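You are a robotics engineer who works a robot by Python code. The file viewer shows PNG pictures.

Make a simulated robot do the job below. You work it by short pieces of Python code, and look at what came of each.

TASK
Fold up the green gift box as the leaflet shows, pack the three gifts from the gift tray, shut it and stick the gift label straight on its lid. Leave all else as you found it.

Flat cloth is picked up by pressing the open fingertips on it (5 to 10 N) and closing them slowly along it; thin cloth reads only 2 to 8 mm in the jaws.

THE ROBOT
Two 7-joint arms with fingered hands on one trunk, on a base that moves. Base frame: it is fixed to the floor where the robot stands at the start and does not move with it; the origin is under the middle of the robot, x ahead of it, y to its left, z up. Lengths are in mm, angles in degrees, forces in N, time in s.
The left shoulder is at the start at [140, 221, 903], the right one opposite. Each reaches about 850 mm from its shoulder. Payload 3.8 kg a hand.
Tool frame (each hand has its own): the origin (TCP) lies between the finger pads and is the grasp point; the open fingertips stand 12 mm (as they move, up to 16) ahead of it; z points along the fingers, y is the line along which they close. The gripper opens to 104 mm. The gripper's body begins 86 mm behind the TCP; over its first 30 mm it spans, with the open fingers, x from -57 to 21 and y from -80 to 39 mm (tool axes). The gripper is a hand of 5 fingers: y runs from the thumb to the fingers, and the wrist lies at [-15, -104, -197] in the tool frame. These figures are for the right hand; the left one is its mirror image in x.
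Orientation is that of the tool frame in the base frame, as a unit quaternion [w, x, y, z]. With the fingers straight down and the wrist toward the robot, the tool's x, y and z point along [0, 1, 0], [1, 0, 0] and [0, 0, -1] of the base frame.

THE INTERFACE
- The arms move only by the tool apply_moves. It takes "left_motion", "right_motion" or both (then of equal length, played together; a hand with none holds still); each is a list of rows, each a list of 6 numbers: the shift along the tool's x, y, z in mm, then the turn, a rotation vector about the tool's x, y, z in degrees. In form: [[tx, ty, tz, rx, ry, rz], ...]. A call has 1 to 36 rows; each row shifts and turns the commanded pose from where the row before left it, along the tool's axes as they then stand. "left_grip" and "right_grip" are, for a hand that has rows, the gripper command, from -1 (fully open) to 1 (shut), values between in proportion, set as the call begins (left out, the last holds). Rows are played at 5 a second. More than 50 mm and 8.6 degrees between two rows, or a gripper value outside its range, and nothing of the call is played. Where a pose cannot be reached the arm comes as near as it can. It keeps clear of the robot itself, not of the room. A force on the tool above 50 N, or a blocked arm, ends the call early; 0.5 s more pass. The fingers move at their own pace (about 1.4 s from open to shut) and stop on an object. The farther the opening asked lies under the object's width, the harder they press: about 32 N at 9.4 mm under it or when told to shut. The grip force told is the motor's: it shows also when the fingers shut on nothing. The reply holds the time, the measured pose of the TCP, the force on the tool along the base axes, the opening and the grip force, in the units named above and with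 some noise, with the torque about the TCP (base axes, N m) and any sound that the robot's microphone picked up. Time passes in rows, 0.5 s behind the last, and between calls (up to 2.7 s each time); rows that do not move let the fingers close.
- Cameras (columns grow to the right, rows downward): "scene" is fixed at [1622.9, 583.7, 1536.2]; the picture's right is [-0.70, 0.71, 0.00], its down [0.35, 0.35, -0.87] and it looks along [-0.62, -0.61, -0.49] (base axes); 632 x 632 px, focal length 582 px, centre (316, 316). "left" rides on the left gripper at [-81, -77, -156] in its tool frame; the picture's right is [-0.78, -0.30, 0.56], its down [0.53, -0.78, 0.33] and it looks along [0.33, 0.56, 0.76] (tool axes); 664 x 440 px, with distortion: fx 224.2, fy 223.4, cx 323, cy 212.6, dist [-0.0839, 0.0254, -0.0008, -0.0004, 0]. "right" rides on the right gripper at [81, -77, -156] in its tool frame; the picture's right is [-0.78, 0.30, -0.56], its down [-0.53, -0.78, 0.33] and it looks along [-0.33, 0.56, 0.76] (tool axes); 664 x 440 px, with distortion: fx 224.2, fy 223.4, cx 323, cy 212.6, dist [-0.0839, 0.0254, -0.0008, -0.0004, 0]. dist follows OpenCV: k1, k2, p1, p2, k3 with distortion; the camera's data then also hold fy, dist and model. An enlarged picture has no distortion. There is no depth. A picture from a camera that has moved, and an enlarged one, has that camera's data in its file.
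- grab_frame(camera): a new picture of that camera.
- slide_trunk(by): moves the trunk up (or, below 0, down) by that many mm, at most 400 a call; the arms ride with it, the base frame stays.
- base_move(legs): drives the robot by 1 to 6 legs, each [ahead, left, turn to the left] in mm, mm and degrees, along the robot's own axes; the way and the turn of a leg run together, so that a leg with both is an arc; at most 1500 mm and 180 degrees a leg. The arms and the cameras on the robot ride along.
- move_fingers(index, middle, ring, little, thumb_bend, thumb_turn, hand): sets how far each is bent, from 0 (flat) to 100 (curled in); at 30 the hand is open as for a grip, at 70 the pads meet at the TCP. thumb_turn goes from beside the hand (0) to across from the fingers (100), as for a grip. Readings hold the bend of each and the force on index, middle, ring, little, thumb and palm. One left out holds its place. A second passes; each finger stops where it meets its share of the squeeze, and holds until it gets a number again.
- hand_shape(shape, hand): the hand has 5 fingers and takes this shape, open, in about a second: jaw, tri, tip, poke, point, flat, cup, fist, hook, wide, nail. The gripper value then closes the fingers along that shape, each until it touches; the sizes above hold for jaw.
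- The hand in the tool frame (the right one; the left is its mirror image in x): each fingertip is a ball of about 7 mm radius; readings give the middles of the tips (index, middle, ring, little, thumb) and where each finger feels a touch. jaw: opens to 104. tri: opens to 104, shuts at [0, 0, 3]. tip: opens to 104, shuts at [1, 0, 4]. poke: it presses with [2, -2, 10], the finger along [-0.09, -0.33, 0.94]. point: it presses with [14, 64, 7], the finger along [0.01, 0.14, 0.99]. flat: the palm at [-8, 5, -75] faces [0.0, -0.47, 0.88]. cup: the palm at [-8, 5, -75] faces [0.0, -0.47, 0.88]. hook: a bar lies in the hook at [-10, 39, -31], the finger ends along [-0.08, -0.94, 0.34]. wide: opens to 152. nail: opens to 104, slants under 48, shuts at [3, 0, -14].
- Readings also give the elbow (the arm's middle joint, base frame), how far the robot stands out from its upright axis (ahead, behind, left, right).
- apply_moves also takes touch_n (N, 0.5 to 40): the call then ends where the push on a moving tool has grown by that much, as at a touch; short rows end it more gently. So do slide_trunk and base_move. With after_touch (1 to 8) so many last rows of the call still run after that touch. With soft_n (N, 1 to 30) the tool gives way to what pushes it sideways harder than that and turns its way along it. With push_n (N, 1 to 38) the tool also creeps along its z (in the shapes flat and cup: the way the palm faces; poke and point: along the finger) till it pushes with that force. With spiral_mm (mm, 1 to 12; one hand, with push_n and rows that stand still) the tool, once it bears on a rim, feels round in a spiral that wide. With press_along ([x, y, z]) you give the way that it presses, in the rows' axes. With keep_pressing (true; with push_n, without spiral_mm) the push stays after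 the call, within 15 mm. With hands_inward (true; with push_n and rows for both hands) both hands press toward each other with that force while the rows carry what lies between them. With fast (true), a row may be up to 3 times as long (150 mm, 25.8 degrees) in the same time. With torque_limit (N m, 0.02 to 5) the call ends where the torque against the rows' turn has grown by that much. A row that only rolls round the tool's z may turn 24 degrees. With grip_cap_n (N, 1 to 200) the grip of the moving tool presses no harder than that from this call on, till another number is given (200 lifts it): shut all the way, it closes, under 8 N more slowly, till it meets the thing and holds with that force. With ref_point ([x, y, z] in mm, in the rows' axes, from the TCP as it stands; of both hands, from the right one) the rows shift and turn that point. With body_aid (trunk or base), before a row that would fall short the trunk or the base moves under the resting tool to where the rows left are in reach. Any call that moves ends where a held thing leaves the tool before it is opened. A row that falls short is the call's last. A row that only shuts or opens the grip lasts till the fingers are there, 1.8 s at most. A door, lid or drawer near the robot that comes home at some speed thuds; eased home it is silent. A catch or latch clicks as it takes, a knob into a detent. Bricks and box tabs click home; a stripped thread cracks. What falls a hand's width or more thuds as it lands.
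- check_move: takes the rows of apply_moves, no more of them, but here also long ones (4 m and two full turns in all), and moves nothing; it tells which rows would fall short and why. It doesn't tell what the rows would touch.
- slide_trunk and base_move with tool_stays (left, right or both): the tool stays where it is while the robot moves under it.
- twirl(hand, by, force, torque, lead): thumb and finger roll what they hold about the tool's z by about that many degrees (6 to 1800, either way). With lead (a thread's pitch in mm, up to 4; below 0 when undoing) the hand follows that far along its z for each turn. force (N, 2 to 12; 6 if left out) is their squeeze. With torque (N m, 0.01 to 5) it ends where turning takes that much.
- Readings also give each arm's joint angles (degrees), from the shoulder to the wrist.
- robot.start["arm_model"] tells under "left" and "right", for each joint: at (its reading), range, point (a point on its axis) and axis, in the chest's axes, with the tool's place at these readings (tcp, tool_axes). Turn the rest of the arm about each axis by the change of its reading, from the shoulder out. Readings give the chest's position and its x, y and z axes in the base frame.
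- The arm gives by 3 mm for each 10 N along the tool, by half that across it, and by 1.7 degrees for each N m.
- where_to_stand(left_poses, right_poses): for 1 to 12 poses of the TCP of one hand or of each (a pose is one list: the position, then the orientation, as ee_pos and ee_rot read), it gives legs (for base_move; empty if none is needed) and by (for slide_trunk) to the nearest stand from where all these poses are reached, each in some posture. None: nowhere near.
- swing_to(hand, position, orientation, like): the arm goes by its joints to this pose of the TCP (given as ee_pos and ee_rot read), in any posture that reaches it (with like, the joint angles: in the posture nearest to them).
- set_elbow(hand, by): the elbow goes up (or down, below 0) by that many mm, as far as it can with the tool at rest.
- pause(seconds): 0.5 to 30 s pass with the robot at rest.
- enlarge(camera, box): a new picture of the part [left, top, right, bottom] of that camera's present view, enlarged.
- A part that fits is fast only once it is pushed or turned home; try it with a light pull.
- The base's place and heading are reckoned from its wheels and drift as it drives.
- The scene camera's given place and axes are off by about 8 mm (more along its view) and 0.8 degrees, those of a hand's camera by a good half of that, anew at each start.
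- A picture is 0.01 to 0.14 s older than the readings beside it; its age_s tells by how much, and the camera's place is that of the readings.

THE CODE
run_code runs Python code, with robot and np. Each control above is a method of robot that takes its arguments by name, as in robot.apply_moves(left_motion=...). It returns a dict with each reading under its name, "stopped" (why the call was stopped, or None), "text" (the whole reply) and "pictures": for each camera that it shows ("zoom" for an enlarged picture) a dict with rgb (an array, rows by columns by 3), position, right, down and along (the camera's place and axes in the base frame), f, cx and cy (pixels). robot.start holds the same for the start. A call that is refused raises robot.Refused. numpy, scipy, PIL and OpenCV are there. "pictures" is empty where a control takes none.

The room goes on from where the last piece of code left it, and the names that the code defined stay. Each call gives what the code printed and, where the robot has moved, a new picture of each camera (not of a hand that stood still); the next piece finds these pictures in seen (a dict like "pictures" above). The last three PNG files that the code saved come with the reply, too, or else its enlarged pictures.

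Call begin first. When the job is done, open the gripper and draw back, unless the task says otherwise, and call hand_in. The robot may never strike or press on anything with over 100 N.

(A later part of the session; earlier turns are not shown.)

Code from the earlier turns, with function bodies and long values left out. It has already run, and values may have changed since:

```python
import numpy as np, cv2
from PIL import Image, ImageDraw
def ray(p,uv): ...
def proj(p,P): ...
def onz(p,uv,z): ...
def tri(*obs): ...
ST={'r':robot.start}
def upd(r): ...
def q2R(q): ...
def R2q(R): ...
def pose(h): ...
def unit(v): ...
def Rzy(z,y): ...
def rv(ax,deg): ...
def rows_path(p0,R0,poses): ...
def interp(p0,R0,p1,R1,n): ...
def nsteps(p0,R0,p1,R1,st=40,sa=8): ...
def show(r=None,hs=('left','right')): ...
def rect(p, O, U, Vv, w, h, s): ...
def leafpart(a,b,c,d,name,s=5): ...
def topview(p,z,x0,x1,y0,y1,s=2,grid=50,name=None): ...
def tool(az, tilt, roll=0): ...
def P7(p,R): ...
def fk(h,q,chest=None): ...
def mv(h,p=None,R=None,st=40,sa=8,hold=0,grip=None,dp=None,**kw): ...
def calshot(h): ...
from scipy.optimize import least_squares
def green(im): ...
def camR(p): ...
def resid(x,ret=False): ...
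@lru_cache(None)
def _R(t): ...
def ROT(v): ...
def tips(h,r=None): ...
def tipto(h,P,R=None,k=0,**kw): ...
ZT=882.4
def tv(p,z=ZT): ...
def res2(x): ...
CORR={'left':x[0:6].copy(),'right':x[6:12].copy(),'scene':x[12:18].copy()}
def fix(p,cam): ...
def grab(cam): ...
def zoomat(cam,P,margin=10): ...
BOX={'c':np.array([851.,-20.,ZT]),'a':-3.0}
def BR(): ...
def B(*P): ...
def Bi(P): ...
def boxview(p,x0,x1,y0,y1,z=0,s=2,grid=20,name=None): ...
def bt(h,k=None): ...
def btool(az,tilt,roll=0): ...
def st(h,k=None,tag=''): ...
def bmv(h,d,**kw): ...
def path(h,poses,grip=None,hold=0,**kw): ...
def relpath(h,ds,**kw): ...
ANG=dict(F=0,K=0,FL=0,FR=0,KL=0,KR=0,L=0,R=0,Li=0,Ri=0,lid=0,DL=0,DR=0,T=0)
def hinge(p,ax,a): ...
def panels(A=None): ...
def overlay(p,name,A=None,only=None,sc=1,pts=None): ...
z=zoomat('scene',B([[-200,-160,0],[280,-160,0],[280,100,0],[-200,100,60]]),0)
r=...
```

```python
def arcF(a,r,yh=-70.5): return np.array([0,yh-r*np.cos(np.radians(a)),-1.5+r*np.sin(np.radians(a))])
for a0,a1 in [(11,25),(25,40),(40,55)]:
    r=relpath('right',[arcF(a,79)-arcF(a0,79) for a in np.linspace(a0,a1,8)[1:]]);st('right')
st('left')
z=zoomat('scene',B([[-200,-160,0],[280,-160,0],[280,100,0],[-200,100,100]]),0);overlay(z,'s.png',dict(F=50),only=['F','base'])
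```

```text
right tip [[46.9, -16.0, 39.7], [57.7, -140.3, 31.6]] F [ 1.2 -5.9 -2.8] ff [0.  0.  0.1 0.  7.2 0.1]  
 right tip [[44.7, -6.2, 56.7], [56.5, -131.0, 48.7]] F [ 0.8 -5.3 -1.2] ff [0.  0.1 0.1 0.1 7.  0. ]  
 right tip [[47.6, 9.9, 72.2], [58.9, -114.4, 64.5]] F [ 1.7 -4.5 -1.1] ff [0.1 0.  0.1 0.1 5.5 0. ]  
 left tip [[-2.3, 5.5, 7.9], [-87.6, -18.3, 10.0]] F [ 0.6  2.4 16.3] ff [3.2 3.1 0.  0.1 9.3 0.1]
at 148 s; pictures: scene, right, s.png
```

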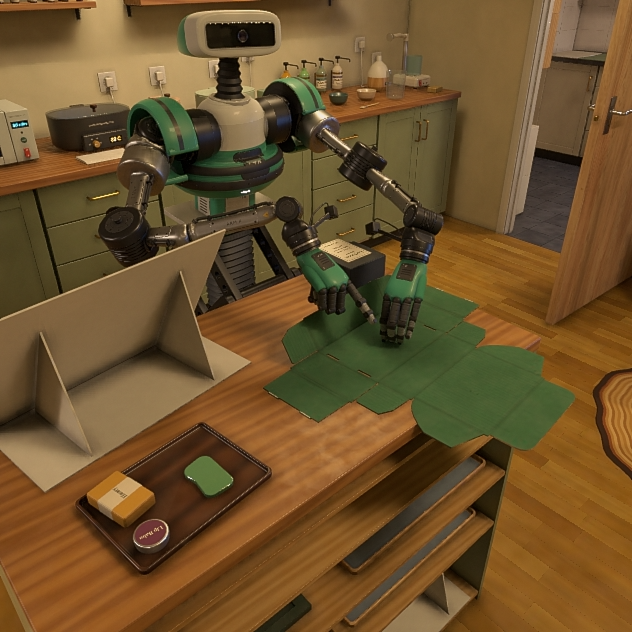

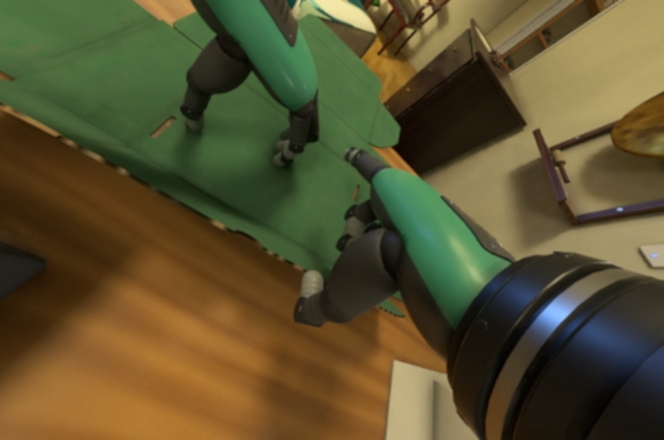

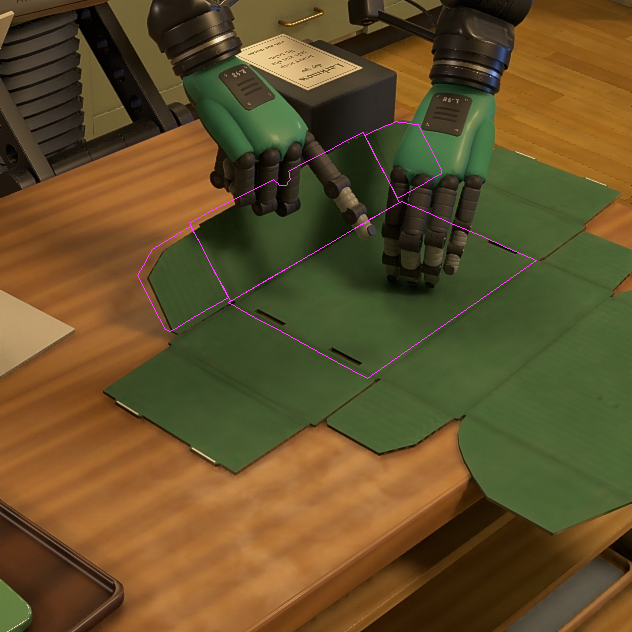

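```python
r=relpath('right',[arcF(a,79+(55-a)*0.5)-arcF(55,79) for a in np.linspace(55,40,6)[1:]]);st('right')
r=bmv('right',[0,-25,0],st=5);st('right')
def sview(name='s.png',A=None,only=None,reg=None,sc=1):
    reg=reg or [[-200,-160,0],[280,-160,0],[280,100,0],[-200,100,100]]
    z=zoomat('scene',B(reg),0);ST['z']=z;overlay(z,name,A,only,sc);return z
def fitbox(p,pairs):
    # pairs: (box point, pixel)
    def f(x):
        Rb=rv([0,0,1],x[2]);return np.concatenate([proj(p,np.array([x[0],x[1],ZT])+Rb@np.array(P,float))[0]-uv for P,uv in pairs])
    s=least_squares(f,[BOX['c'][0],BOX['c'][1],BOX['a']]);BOX['c']=np.array([s.x[0],s.x[1],ZT]);BOX['a']=s.x[2];print('box',s.x,np.abs(s.fun).max())
def autofit(p,names,A=None,iters=3,rng=14,dof=None,verbose=True):
    # fit box pose (and angles in dof) to green/non-green edges along the outlines of the named panels
    f=p['rgb'].astype(np.float32);g=cv2.GaussianBlur((f[...,1]-f[...,0])/(f.sum(2)+20),(0,0),0.8)
    from scipy.ndimage import map_coordinates as mc
    dof=dof or [];A=dict(ANG,**(A or {}))
    def samp(x):
        Rb=rv([0,0,1],x[2]);PP=panels(dict(A,**dict(zip(dof,x[3:]))));o=[];o2=[]
        for n in names:
            P=PP[n];P0=P0s[n]
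            for i in range(len(P)):
                k=max(1,int(np.linalg.norm(P0[(i+1)%len(P)]-P0[i])/6))
                t=((np.arange(k)+.5)/k)[:,None];e=P[(i+1)%len(P)]-P[i];o.append(P[i]+t*e);o2.append(P[i]+t*e+unit(e))
        c=np.array([x[0],x[1],ZT]);return proj(p,np.vstack(o)@Rb.T+c),proj(p,np.vstack(o2)@Rb.T+c)
    P0s=panels({k:0 for k in ANG})
    x=np.r_[BOX['c'][:2],BOX['a'],[A[d] for d in dof]]
    for it in range(iters):
        m,m2=samp(x);t=m2-m;t/=np.linalg.norm(t,axis=1)[:,None]+1e-9;n=np.c_[-t[:,1],t[:,0]]
        s=np.arange(-rng,rng+.1,.5);Q=m[:,None]+s[None,:,None]*n[:,None]
        v=mc(g,[Q[...,1],Q[...,0]],order=1,cval=np.nan)
        d=v[:,6:]-v[:,:-6];good=(np.maximum(v[:,6:],v[:,:-6])>0.03)&(np.minimum(v[:,6:],v[:,:-6])<-0.09)
        d=np.where(good,np.abs(d),0);d=np.nan_to_num(d);j=d.argmax(1);ok=d.max(1)>0.12
        tgt=m+s[j+3][:,None]*n
        sol=least_squares(lambda y:np.r_[((samp(y)[0]-tgt)*n).sum(1)[ok],(y-x)*0.05],x,loss='cauchy',f_scale=1.5);x=sol.x;rng=max(5,rng*0.7)
    BOX['c']=np.array([x[0],x[1],ZT]);BOX['a']=x[2];ANG.update(dict(zip(dof,x[3:])))
    if verbose:print('fit',x,'n',ok.sum(),'med',np.median(np.abs(sol.fun)).round(2))
z=sview()
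autofit(z,['R','Ri','KR','DR','Li'],iters=5)
overlay(z,'s.png',dict(F=30),only=['F','base','R','slot'])
```

```text
right tip [[46.7, -9.3, 65.0], [56.0, -129.4, 58.6]] F [0.1 0.4 0. ] ff [0. 0. 0. 0. 0. 0.]  
 right tip [[47.9, -35.9, 64.7], [56.9, -156.0, 58.3]] F [ 0.1 -0.1  0.4] ff [0.2 0.  0.  0.1 0.  0.1]  
fit [840.1 -10.7  -1.1] n 137 med 0.5
at 151 s; pictures: scene, right, s.png
```

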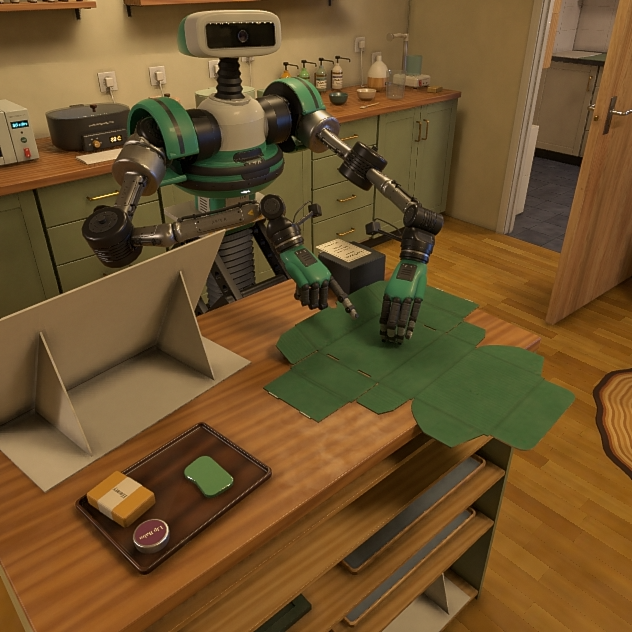

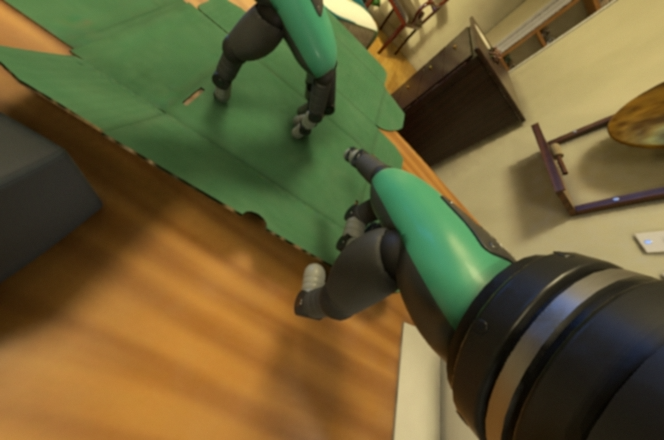

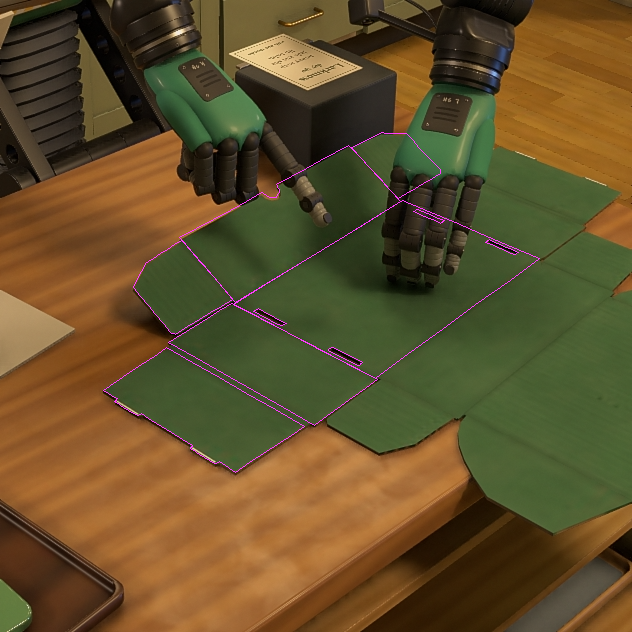

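```python
ANG['F']=30
bmv('right',[0,0,120]);bmv('left',[0,0,120])
def rob():
    x,y,h=ST['r']['robot x, y, heading'];return np.array([x,y,0.]),rv([0,0,1],h),h
def park(z=1200,ahead=470,hs=('left','right'),side=200):
    c,Rr_,hd=rob()
    for h in hs:
        s=1 if h=='left' else -1
        mv(h,c+Rr_@np.array([ahead,s*side,z]),tool(hd-s*15,15))
park(1180)
r=upd(robot.hand_shape(shape='jaw',hand='right'))
z=sview(reg=[[-280,-160,0],[280,-160,0],[280,100,0],[-280,100,0],[170,360,0],[-170,360,0]]);autofit(z,['R','Ri','KR','DR','Li','KL','DL','T','FR'],iters=4)
SCBOX=(BOX['c'].copy(),BOX['a'])
r=upd(robot.base_move(legs=[[-60,0,0],[0,560,0],[700,0,0]]));print(r['robot x, y, heading'],r['stopped'])
```

```text
fit [840.  -10.9  -1.1] n 258 med 0.48
[185.0, 37.5, 84.6] None
at 168 s; pictures: scene, right, left, s.png
```

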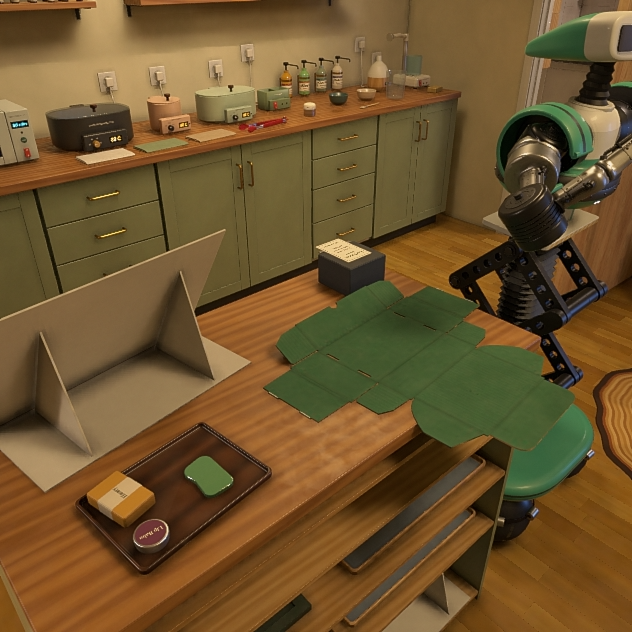

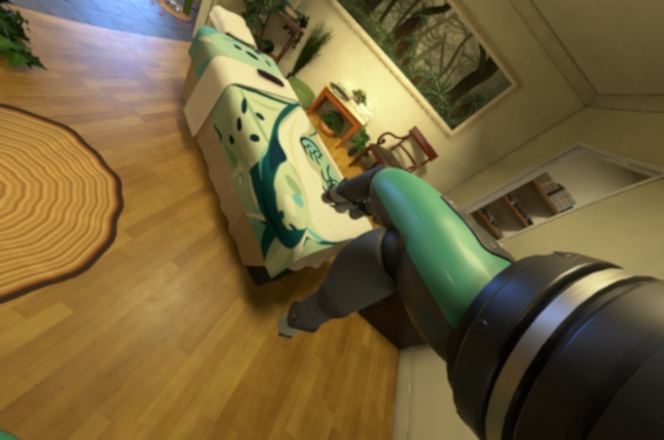

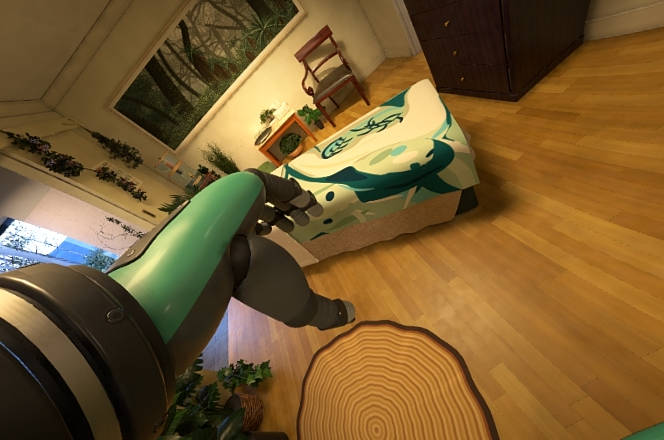

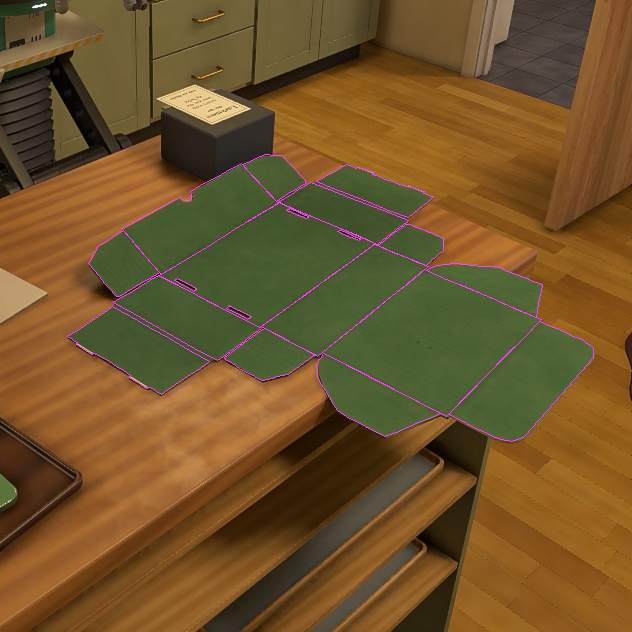

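```python
r=upd(robot.base_move(legs=[[0,0,-88]]));print(r['robot x, y, heading'],r['stopped'],r['stands out'],r['chest position'],r['trunk travel left (down, up)'])
c,Rr_,hd=rob()
mv('left',[720,170,1200],tool(-10,0))
z=zoomat('left',B([[-290,-170,0],[290,-170,0],[290,100,0],[-290,100,0],[170,360,0],[-170,360,0]]),0);overlay(z,'s.png')
```

```text
[185.2, 40.1, -3.7] None [542.0, 372.0, 557.0, 554.0] [182.3, 40.3, 1191.7] [-263.0, 193.0]
at 173 s; pictures: scene, right, left, s.png
```

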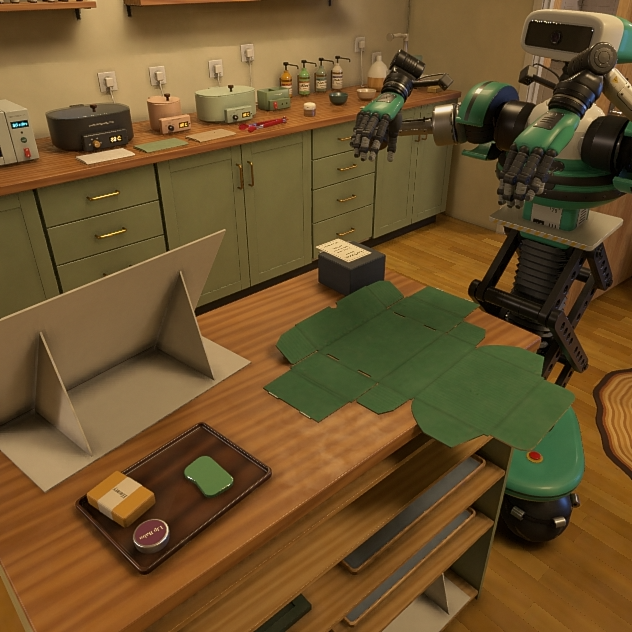

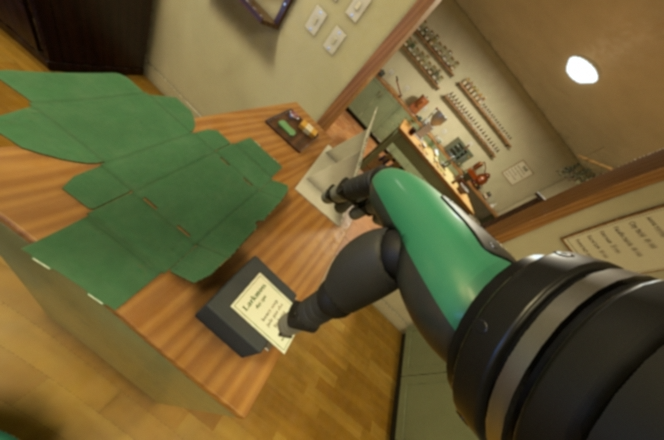

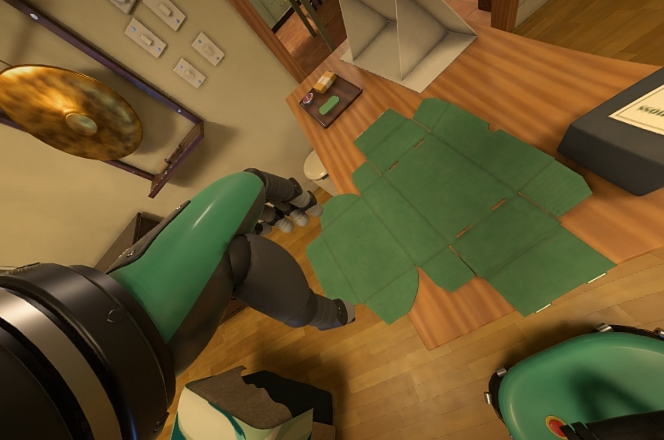

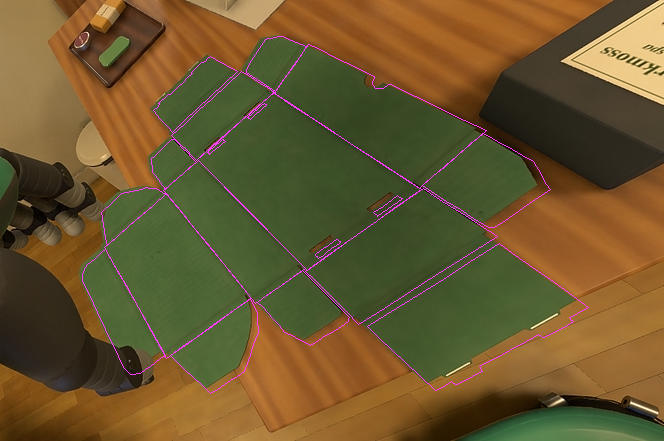

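```python
SCT={'R':np.eye(3),'t':np.zeros(3)}
def fix(p,cam):
    if p.get('fixed'):return p
    C=camR(p);c=CORR[cam];C2=C@ROT(c[3:6]);q=dict(p);o=p['position']+C@c[:3]
    if cam=='scene': o=SCT['R']@o+SCT['t'];C2=SCT['R']@C2
    q.update(position=o,right=C2[:,0],down=C2[:,1],along=C2[:,2],fixed=True);return q
def tie(old):
    dR=rv([0,0,1],BOX['a']-old[1]);dt=BOX['c']-dR@old[0]
    SCT['R']=dR@SCT['R'];SCT['t']=dR@SCT['t']+dt;print('tie',BOX['c']-old[0],BOX['a']-old[1])
r=upd(robot.base_move(legs=[[125,-10,0]]));print(r['robot x, y, heading'],r['stopped'])
mv('left',[760,170,1200],tool(-15,0));upd(robot.pause(seconds=0.5))
z=zoomat('left',B([[-290,-170,0],[290,-170,0],[290,100,0],[-290,100,0],[170,360,0],[-170,360,0]]),0)
autofit(z,['R','Ri','KR','DR','Li','L','KL','DL','FR','FL','F'],iters=6,rng=22);overlay(z,'s.png');tie(SCBOX)
print(ST['r']['chest position'])
```

```text
[296.3, 20.6, -3.7] stopped in leg 1: the robot was blocked (the scanner: something stands in the base's way); the commanded pose is now the measured one
fit [848.7 -10.3  -1. ] n 266 med 0.49
tie [8.7 0.6 0. ] 0.09853353165063572
[294.3, 23.4, 1192.7]
at 180 s; pictures: scene, right, left, s.png
```

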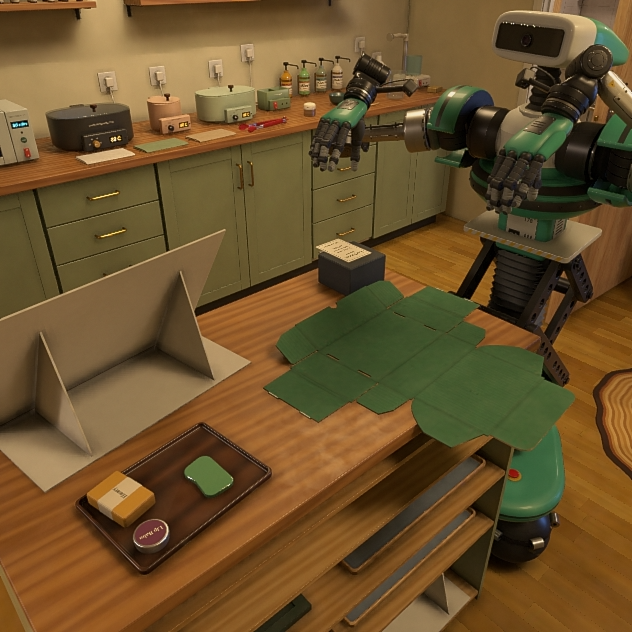

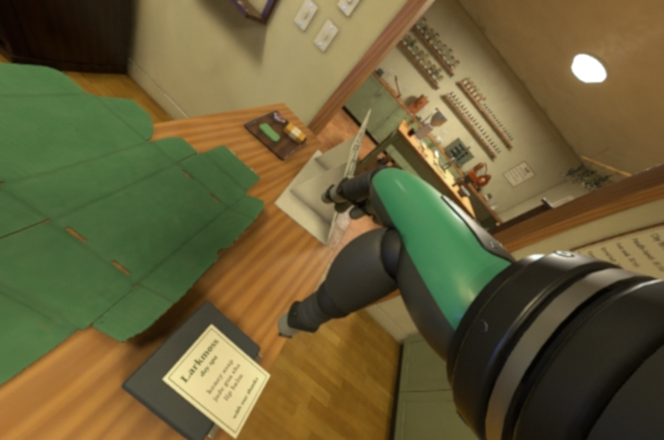

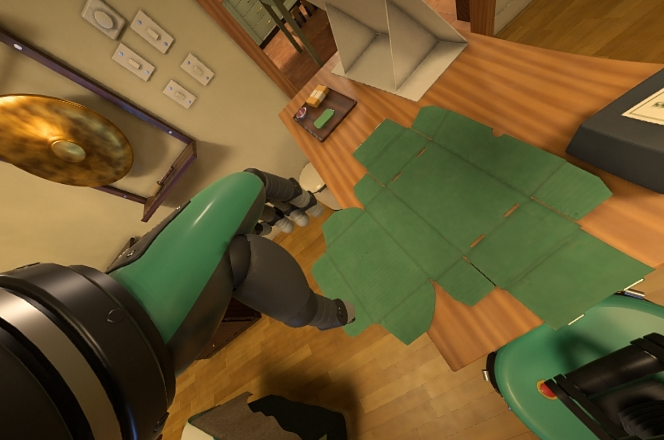

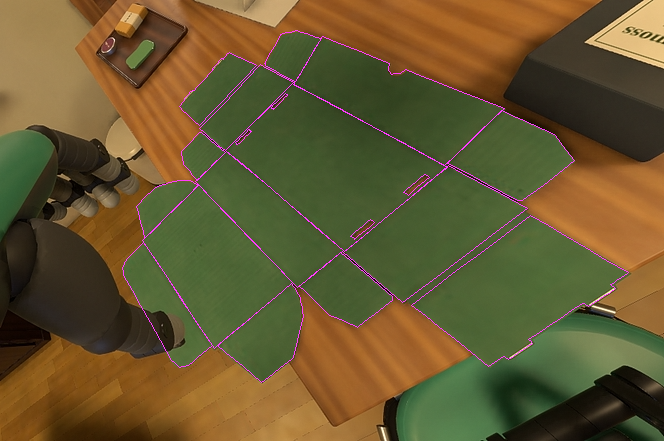

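```python
def pointer(h,idx=3):
    upd(robot.hand_shape(shape='fist',hand=h))
    r=upd(robot.move_fingers(hand=h,index=idx));upd(robot.pause(seconds=0.5));print(h,ST['r'][h+'_fingertips'],ST['r'][h+'_bend'])
def holdbase(h,X,Y,az,tilt=0,f=14,grip=-0.5,ztop=130):
    if ST['r'][h+'_shape']!='jaw':upd(robot.hand_shape(shape='jaw',hand=h))
    mv(h,B(X,Y,ztop),btool(az,tilt),grip=grip);mv(h,B(X,Y,28),btool(az,tilt),st=25)
    bmv(h,[0,0,-30],st=3,touch_n=3)
    upd(robot.apply_moves(**{h+'_motion':[[0]*6]*5},push_n=f,keep_pressing=True));st(h)
pointer('right')
holdbase('left',0,30,-15)
tipto('right',B(0,-165,150),btool(60,-8));print(ST['r']['right_elbow'],ST['r']['right_joint angles'])
tipto('right',B(0,-160,40),st=25);st('right',0)
z=sview()
```

```text
right [[8.9, 53.8, -11.9], [-9.6, -6.6, -57.2], [-24.8, -9.8, -61.8], [-36.0, -9.8, -65.6], [19.6, 17.9, -18.3]] [38.0, 100.0, 100.0, 100.0, 85.0, 86.0]
 left tip [[40.7, 11.8, 7.1], [-47.4, 40.5, 8.3]] F [-0.4  2.2 12.5] ff [ 0.  10.   0.   0.   2.9  0. ]  
[492.9, -424.1, 1106.8] [65.7, 50.1, -39.5, 88.5, 85.6, -90.8, -33.5]
 right tip [   0.  -160.5   38.4] F [-0.2  1.3 -0.4] ff [0.1 0.1 0.  0.1 0.  0. ]
at 196 s; pictures: scene, right, left, s.png
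```

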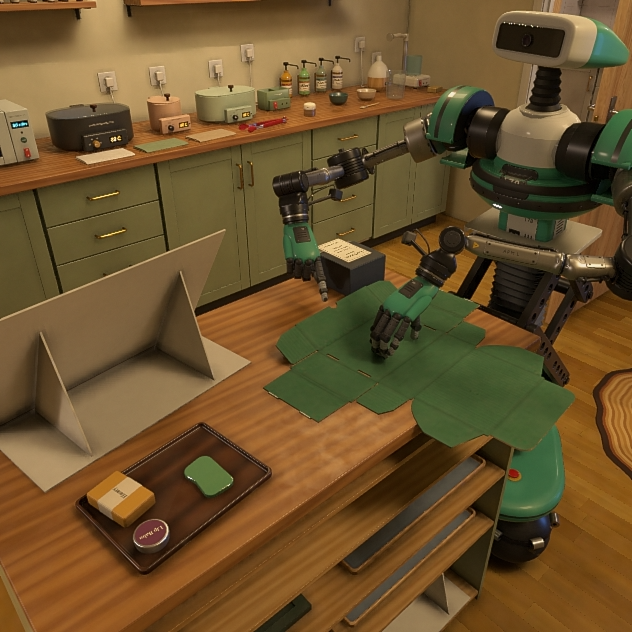

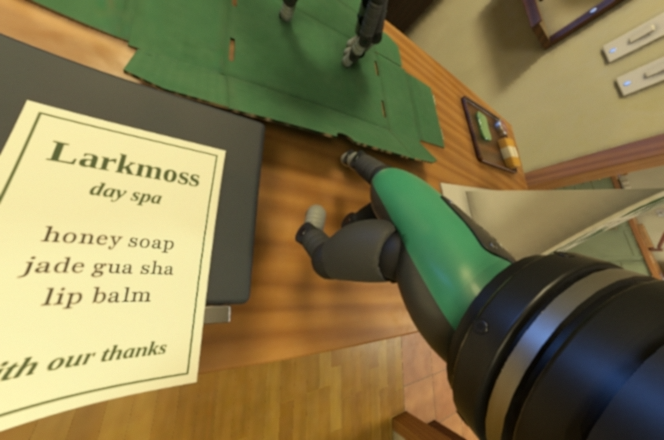

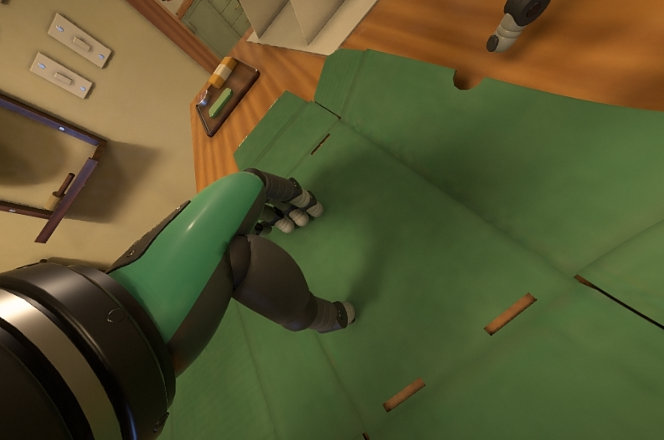

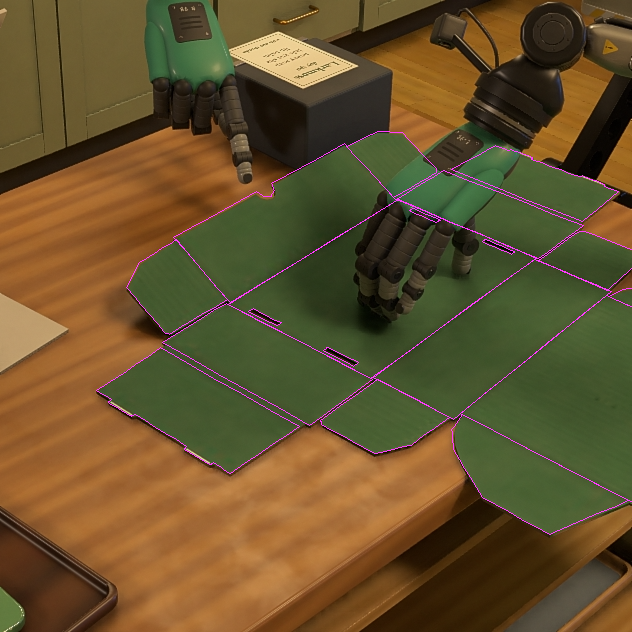

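```python
print(ST['r']['right_fingertips'],ST['r']['right_bend'],Bi(seen['right']['position']))
def tippath(h,Ps,R=None,k=0,**kw):
    t=np.array(ST['r'][h+'_fingertips'][k]);R0=pose(h)[1]
    Rs=[R0]*len(Ps) if R is None else (R if isinstance(R,list) else [R]*len(Ps))
    return path(h,[(B(P)-Rk@t,Rk) for P,Rk in zip(Ps,Rs)],**kw)
def pF(a,r,X=0,off=9.5): 
    a=np.radians(a)-np.arcsin(off/r);return np.array([X,-73.2-r*np.cos(a),-1.5+r*np.sin(a)])
tipto('right',B(12,-155,14),st=10);tipto('right',B(12,-128,14),st=8);st('right',0)
for a0,a1 in [(27,60),(60,90),(90,118)]:
    tippath('right',[pF(a,56,12) for a in np.linspace(a0,a1,9)[1:]]);st('right',0)
upd(robot.pause(seconds=1));st('right',0);st('left')
z=sview('s0.png',dict(F=118),['F','base'])
tippath('right',[pF(a,56,12) for a in np.linspace(118,62,9)[1:]]);st('right',0)
z=sview('s.png');autofit(z,['R','Ri','KR','DR','Li','FR'],A=dict(F=90),dof=['F'],iters=5);overlay(z,'s.png',only=['F','base','R'])
```

```text
[[11.0, 93.3, -20.8], [-9.6, -6.6, -57.2], [-24.8, -9.8, -61.8], [-36.0, -9.8, -65.6], [19.6, 17.9, -18.3]] [3.0, 100.0, 100.0, 100.0, 85.0, 86.0] [-138.5 -257.3  195.4]
 right tip [  11.  -128.6   12.7] F [-1.5 -0.3  0.1] ff [0.9 0.  0.  0.1 0.1 0. ]  
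 right tip [  12.5 -114.3   36.9] F [-2.5 -1.4 -2.5] ff [3.1 0.  0.1 0.  0.  0. ]  
 right tip [ 11.5 -85.9  54.3] F [-0.3 -2.5 -0.1] ff [3.3 0.  0.  0.  0.  0.1]  
 right tip [ 16.3 -39.9  66.6] F [ 1.7 -2.3  2.9] ff [3.4 0.1 0.  0.  0.  0. ]  
 right tip [ 11.4 -47.9  56.3] F [ 0.1 -0.2  0.3] ff [0. 0. 0. 0. 0. 0.]  
 left tip [[40.2, 10.5, 8.6], [-47.8, 40.4, 8.6]] F [-0.9  1.7 14.1] ff [ 0.  10.3  0.1  0.   4.4  0.1]  
 right tip [ 20.  -97.2  53.7] F [-0.4  0.8 -0.2] ff [0.6 0.  0.1 0.  0.  0. ]  
fit [848.9 -10.   -1.1 -47.3] n 136 med 0.5
at 208 s; pictures: scene, right, s0.png, s.png
```

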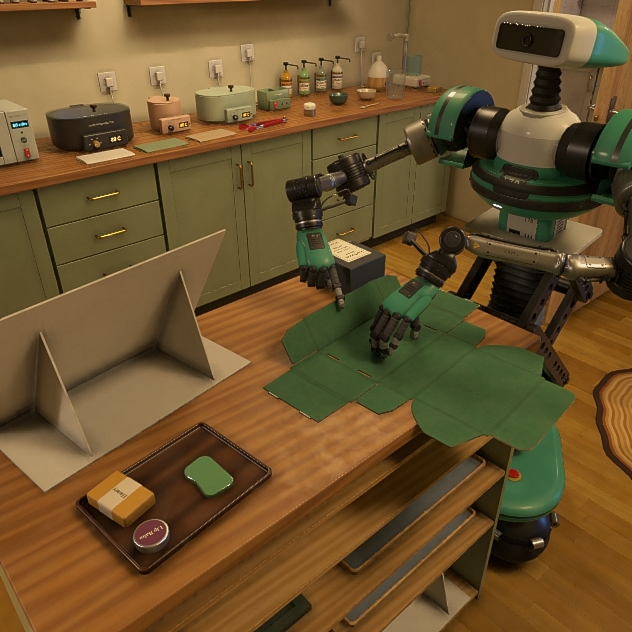

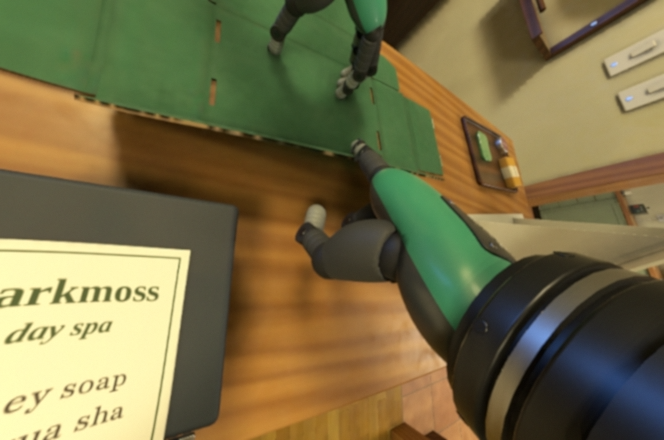

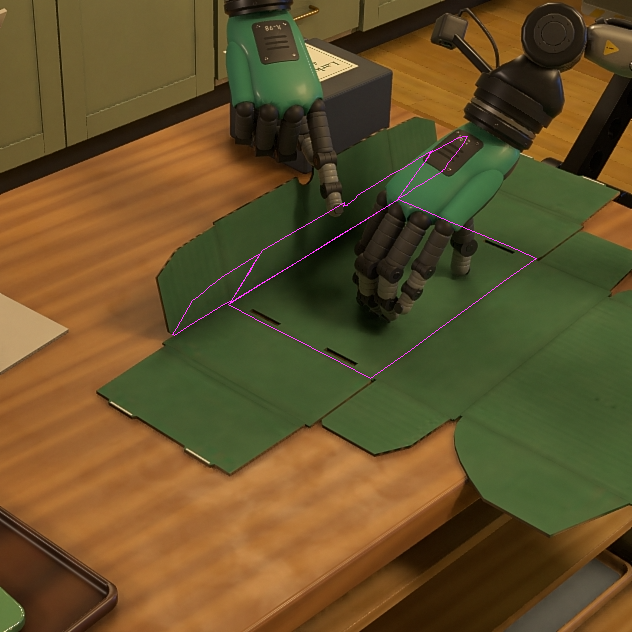

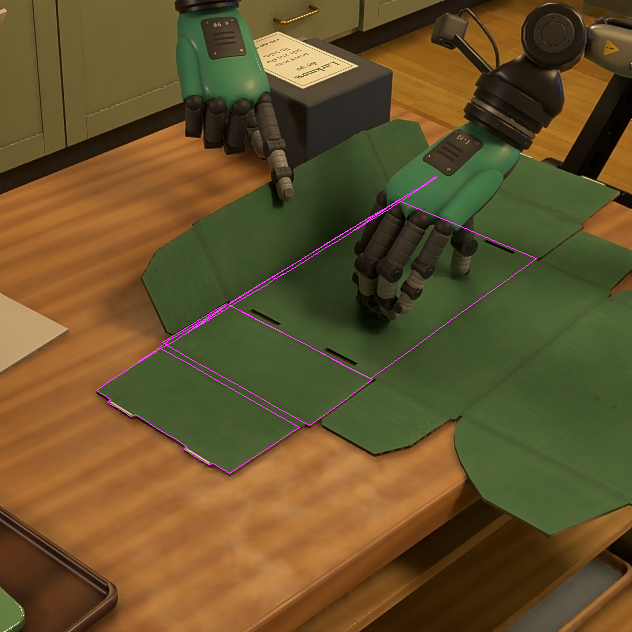

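```python
bmv('right',[0,0,50],st=15)
upd(robot.hand_shape(shape='fist',hand='right'));upd(robot.pause(seconds=1.5));print(ST['r']['right_fingertips'],ST['r']['right_bend'])
mv('right',B(10,-175,110),btool(75,0))
z=sview('s.png');autofit(z,['R','Ri','KR','DR','Li','FR'],A=dict(F=50),dof=['F'],iters=5,rng=10);overlay(z,'s.png',only=['F','base','R'])
mv('right',B(10,-175,15),btool(75,0),st=20);st('right');print(ST['r']['right_joint angles'])
zl=zoomat('left',B([[-60,-230,0],[120,-230,0],[120,-70,0],[-60,-70,0],[60,-170,120]]),0)
overlay(zl,'l.png',only=['F','base'])
```

```text
[[4.6, -5.0, -57.1], [-9.6, -6.6, -57.2], [-24.8, -9.8, -61.8], [-37.1, -8.9, -67.7], [20.0, 18.3, -19.4]] [100.0, 100.0, 100.0, 100.0, 86.0, 85.0]
fit [849.  -10.1  -1.1  65.4] n 141 med 0.49
 right tip [[3.9, -181.4, 71.3], [-5.1, -154.9, 33.6]] F [-0.2  0.5 -0.6] ff [0. 0. 0. 0. 0. 0.]  
[59.1, 34.9, -43.3, 70.7, 85.2, -79.5, -57.8]
at 215 s; pictures: scene, right, s.png, l.png
```

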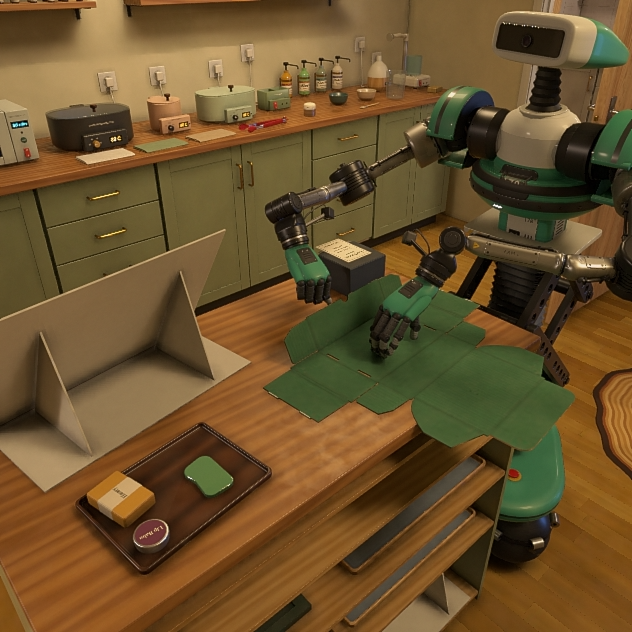

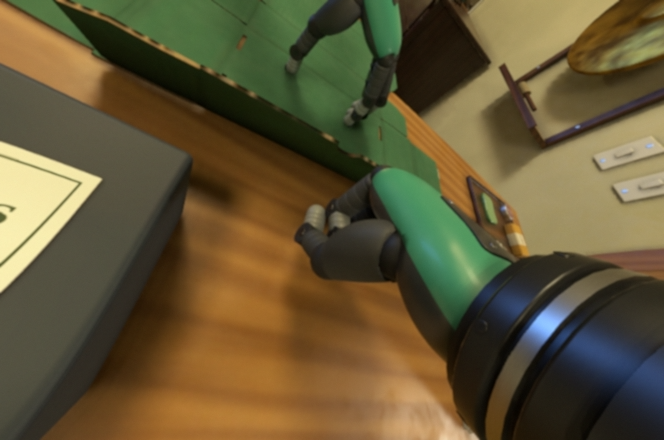

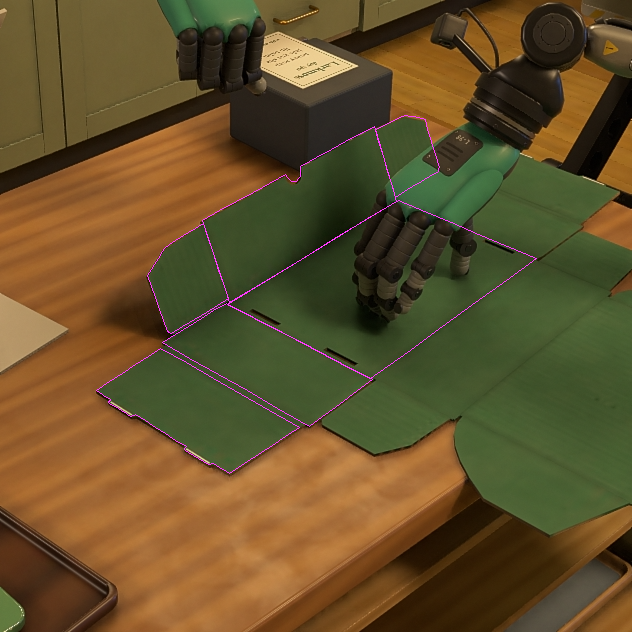

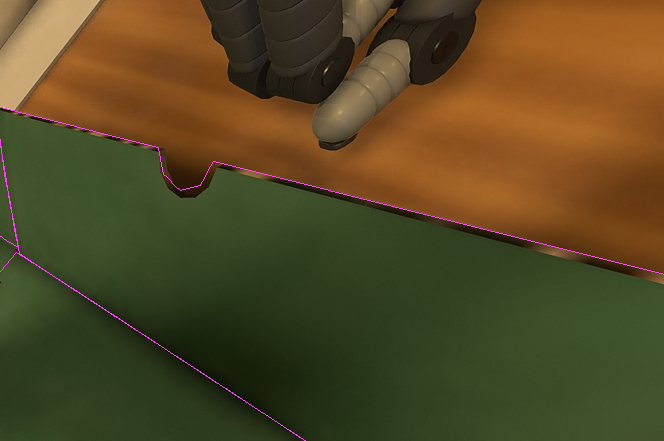

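```python
tipto('right',B(-5,-125,35),btool(78,20),k=4,st=15);st('right',4)
def fitang(dof,names,A=None,p=None,rng=10):
    p=p or sview(None)
    # coarse search on the green mask, then edge fit
    autofit(p,names,A=A,dof=dof,iters=5,rng=rng);return p
tippath('right',[pF(a,44,-5) for a in np.linspace(68,115,14)],k=4);st('right',4)
upd(robot.pause(seconds=1));st('right',4)
z=fitang(['F'],['R','Ri','KR','DR','Li','FR'],dict(F=110));overlay(z,'s0.png',only=['F','base'])
tippath('right',[pF(a,44,-5) for a in np.linspace(115,65,8)],k=4);st('right',4)
z=fitang(['F'],['R','Ri','KR','DR','Li','FR'],dict(F=85));overlay(z,'s.png',only=['F','base'])
```

```text
right tip [  -4.5 -125.5   35.6] F [-0.6 -0.  -0.4] ff [0. 0. 0. 0. 0. 0.]  
 right tip [ -2.5 -65.3  43.4] F [-1.  -3.7 -0.3] ff [0.1 0.  0.  0.  4.5 0. ]  
 right tip [ -2.4 -65.   43.4] F [-0.6 -3.7 -0.1] ff [0.  0.1 0.1 0.1 4.3 0. ]  
fit [849.  -10.1  -1.1 117.6] n 144 med 0.5
 right tip [ -7.3 -98.4  31. ] F [-0.2 -0.5 -0.3] ff [0.  0.  0.  0.1 0.  0.1]  
fit [848.9 -10.   -1.1  84. ] n 142 med 0.49
at 222 s; pictures: scene, right, s0.png, s.png
```

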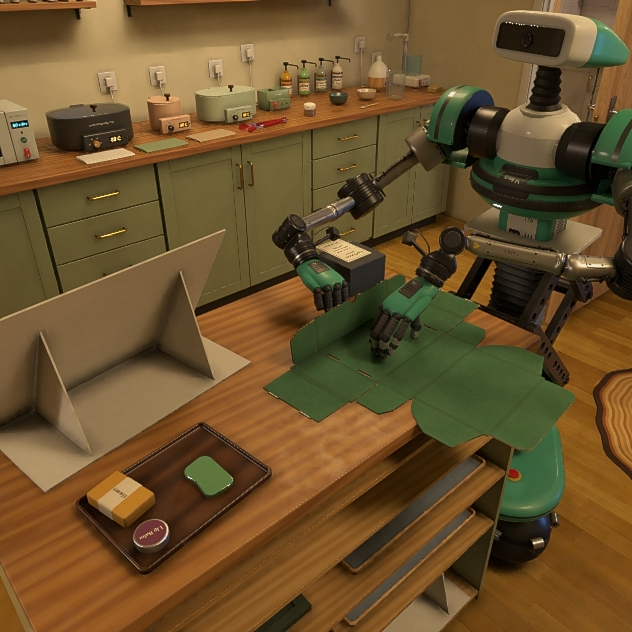

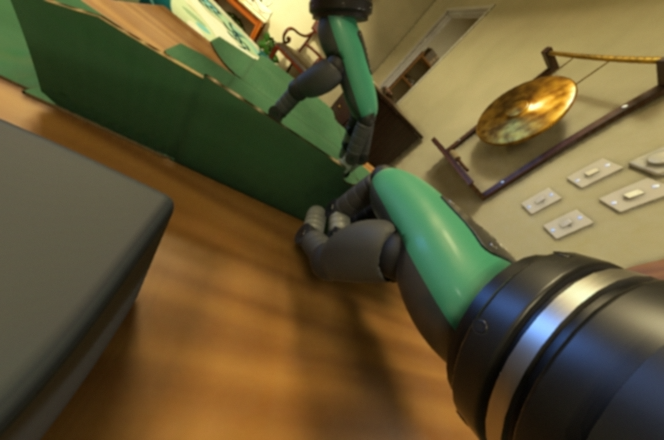

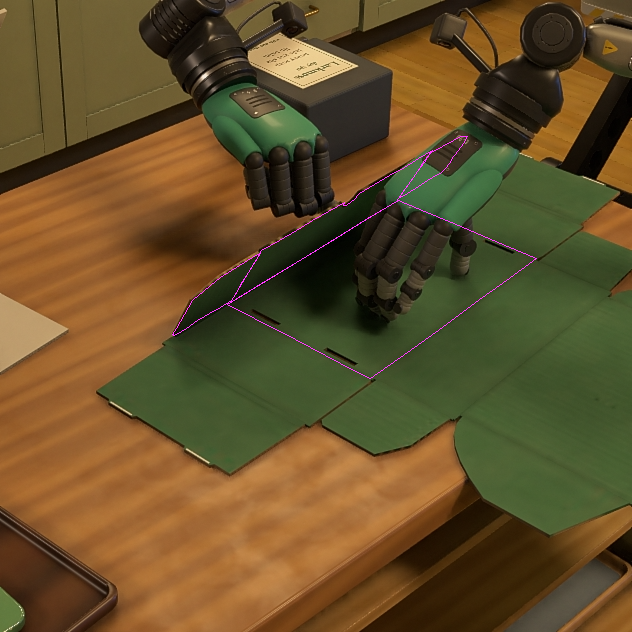

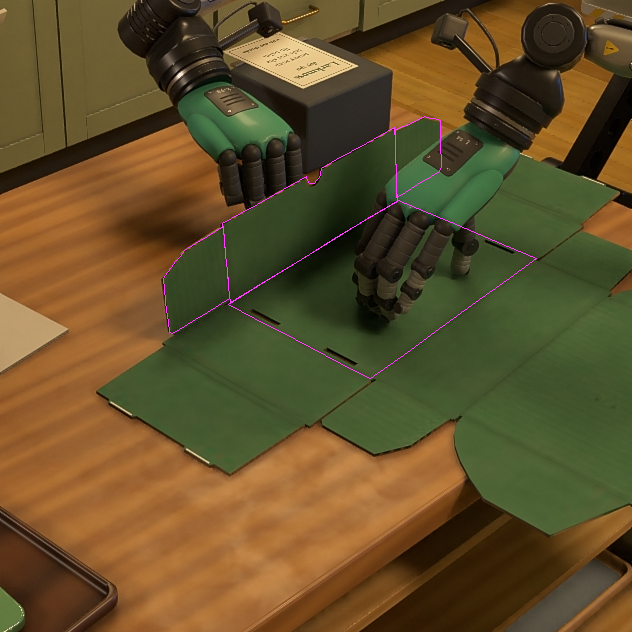

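```python
TZ=ZT-3
zb=fix(robot.enlarge(camera='scene',box=[300,220,400,320])['pictures']['zoom'],'scene')
print(seen['right']['position'],Bi(seen['right']['position']))
ZB=zb
```

```text
[ 747.  -227.6 1009.4] [ -97.8 -219.5  127. ]
at 222 s; pictures: 244_zoom.png
```

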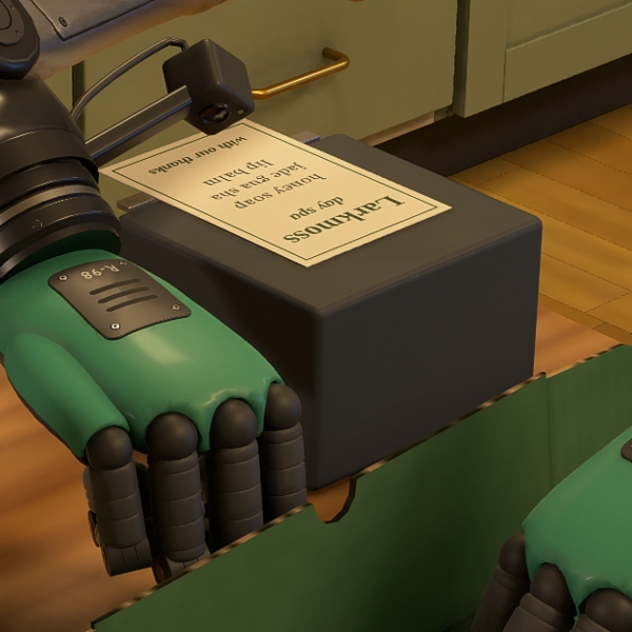

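```python
b0=onz(zb,(317,488),TZ);o,d=ray(zb,(320,310));t=((b0-o)[:2]@d[:2])/(d[:2]@d[:2]);print(b0,o+t*d)
ZBL=(o+t*d)[2]
for uv in [(320,310),(544,219),(343,133),(308,267),(452,208),(98,170)]:print(onz(zb,uv,ZBL))
tippath('right',[pF(a,44,-5) for a in np.linspace(75,124,12)],k=4);st('right',4)
upd(robot.pause(seconds=1))
z=fitang(['F'],['R','Ri','KR','DR','Li','FR'],dict(F=125))
tippath('right',[pF(a,44,-5) for a in np.linspace(122,72,8)],k=4);st('right',4)
bmv('right',[0,-10,110],st=25)
z=fitang(['F'],['R','Ri','KR','DR','Li','FR'],dict(F=90));overlay(z,'s.png',only=['F','base'])
```

```text
[ 747.1 -177.8  879.4] [ 747.6 -178.4  950.9]
[ 747.6 -178.4  950.9]
[ 633.9 -164.3  950.9]
[ 621.3 -269.4  950.9]
[ 723.3 -203.7  950.9]
[ 648.6 -195.6  950.9]
[ 710.2 -317.2  950.9]
 right tip [ -4.2 -57.9  41.3] F [ 0.9 -4.6  1.5] ff [0.1 0.  0.  0.1 4.9 0.1]  
fit [849.  -10.   -1.1 125.9] n 154 med 0.46
 right tip [ -6.6 -95.2  34.8] F [ 0.1 -0.1  0. ] ff [0.  0.  0.1 0.  0.  0. ]  
fit [849.  -10.   -1.1  92.5] n 143 med 0.48
at 229 s; pictures: scene, right, left, s.png
```

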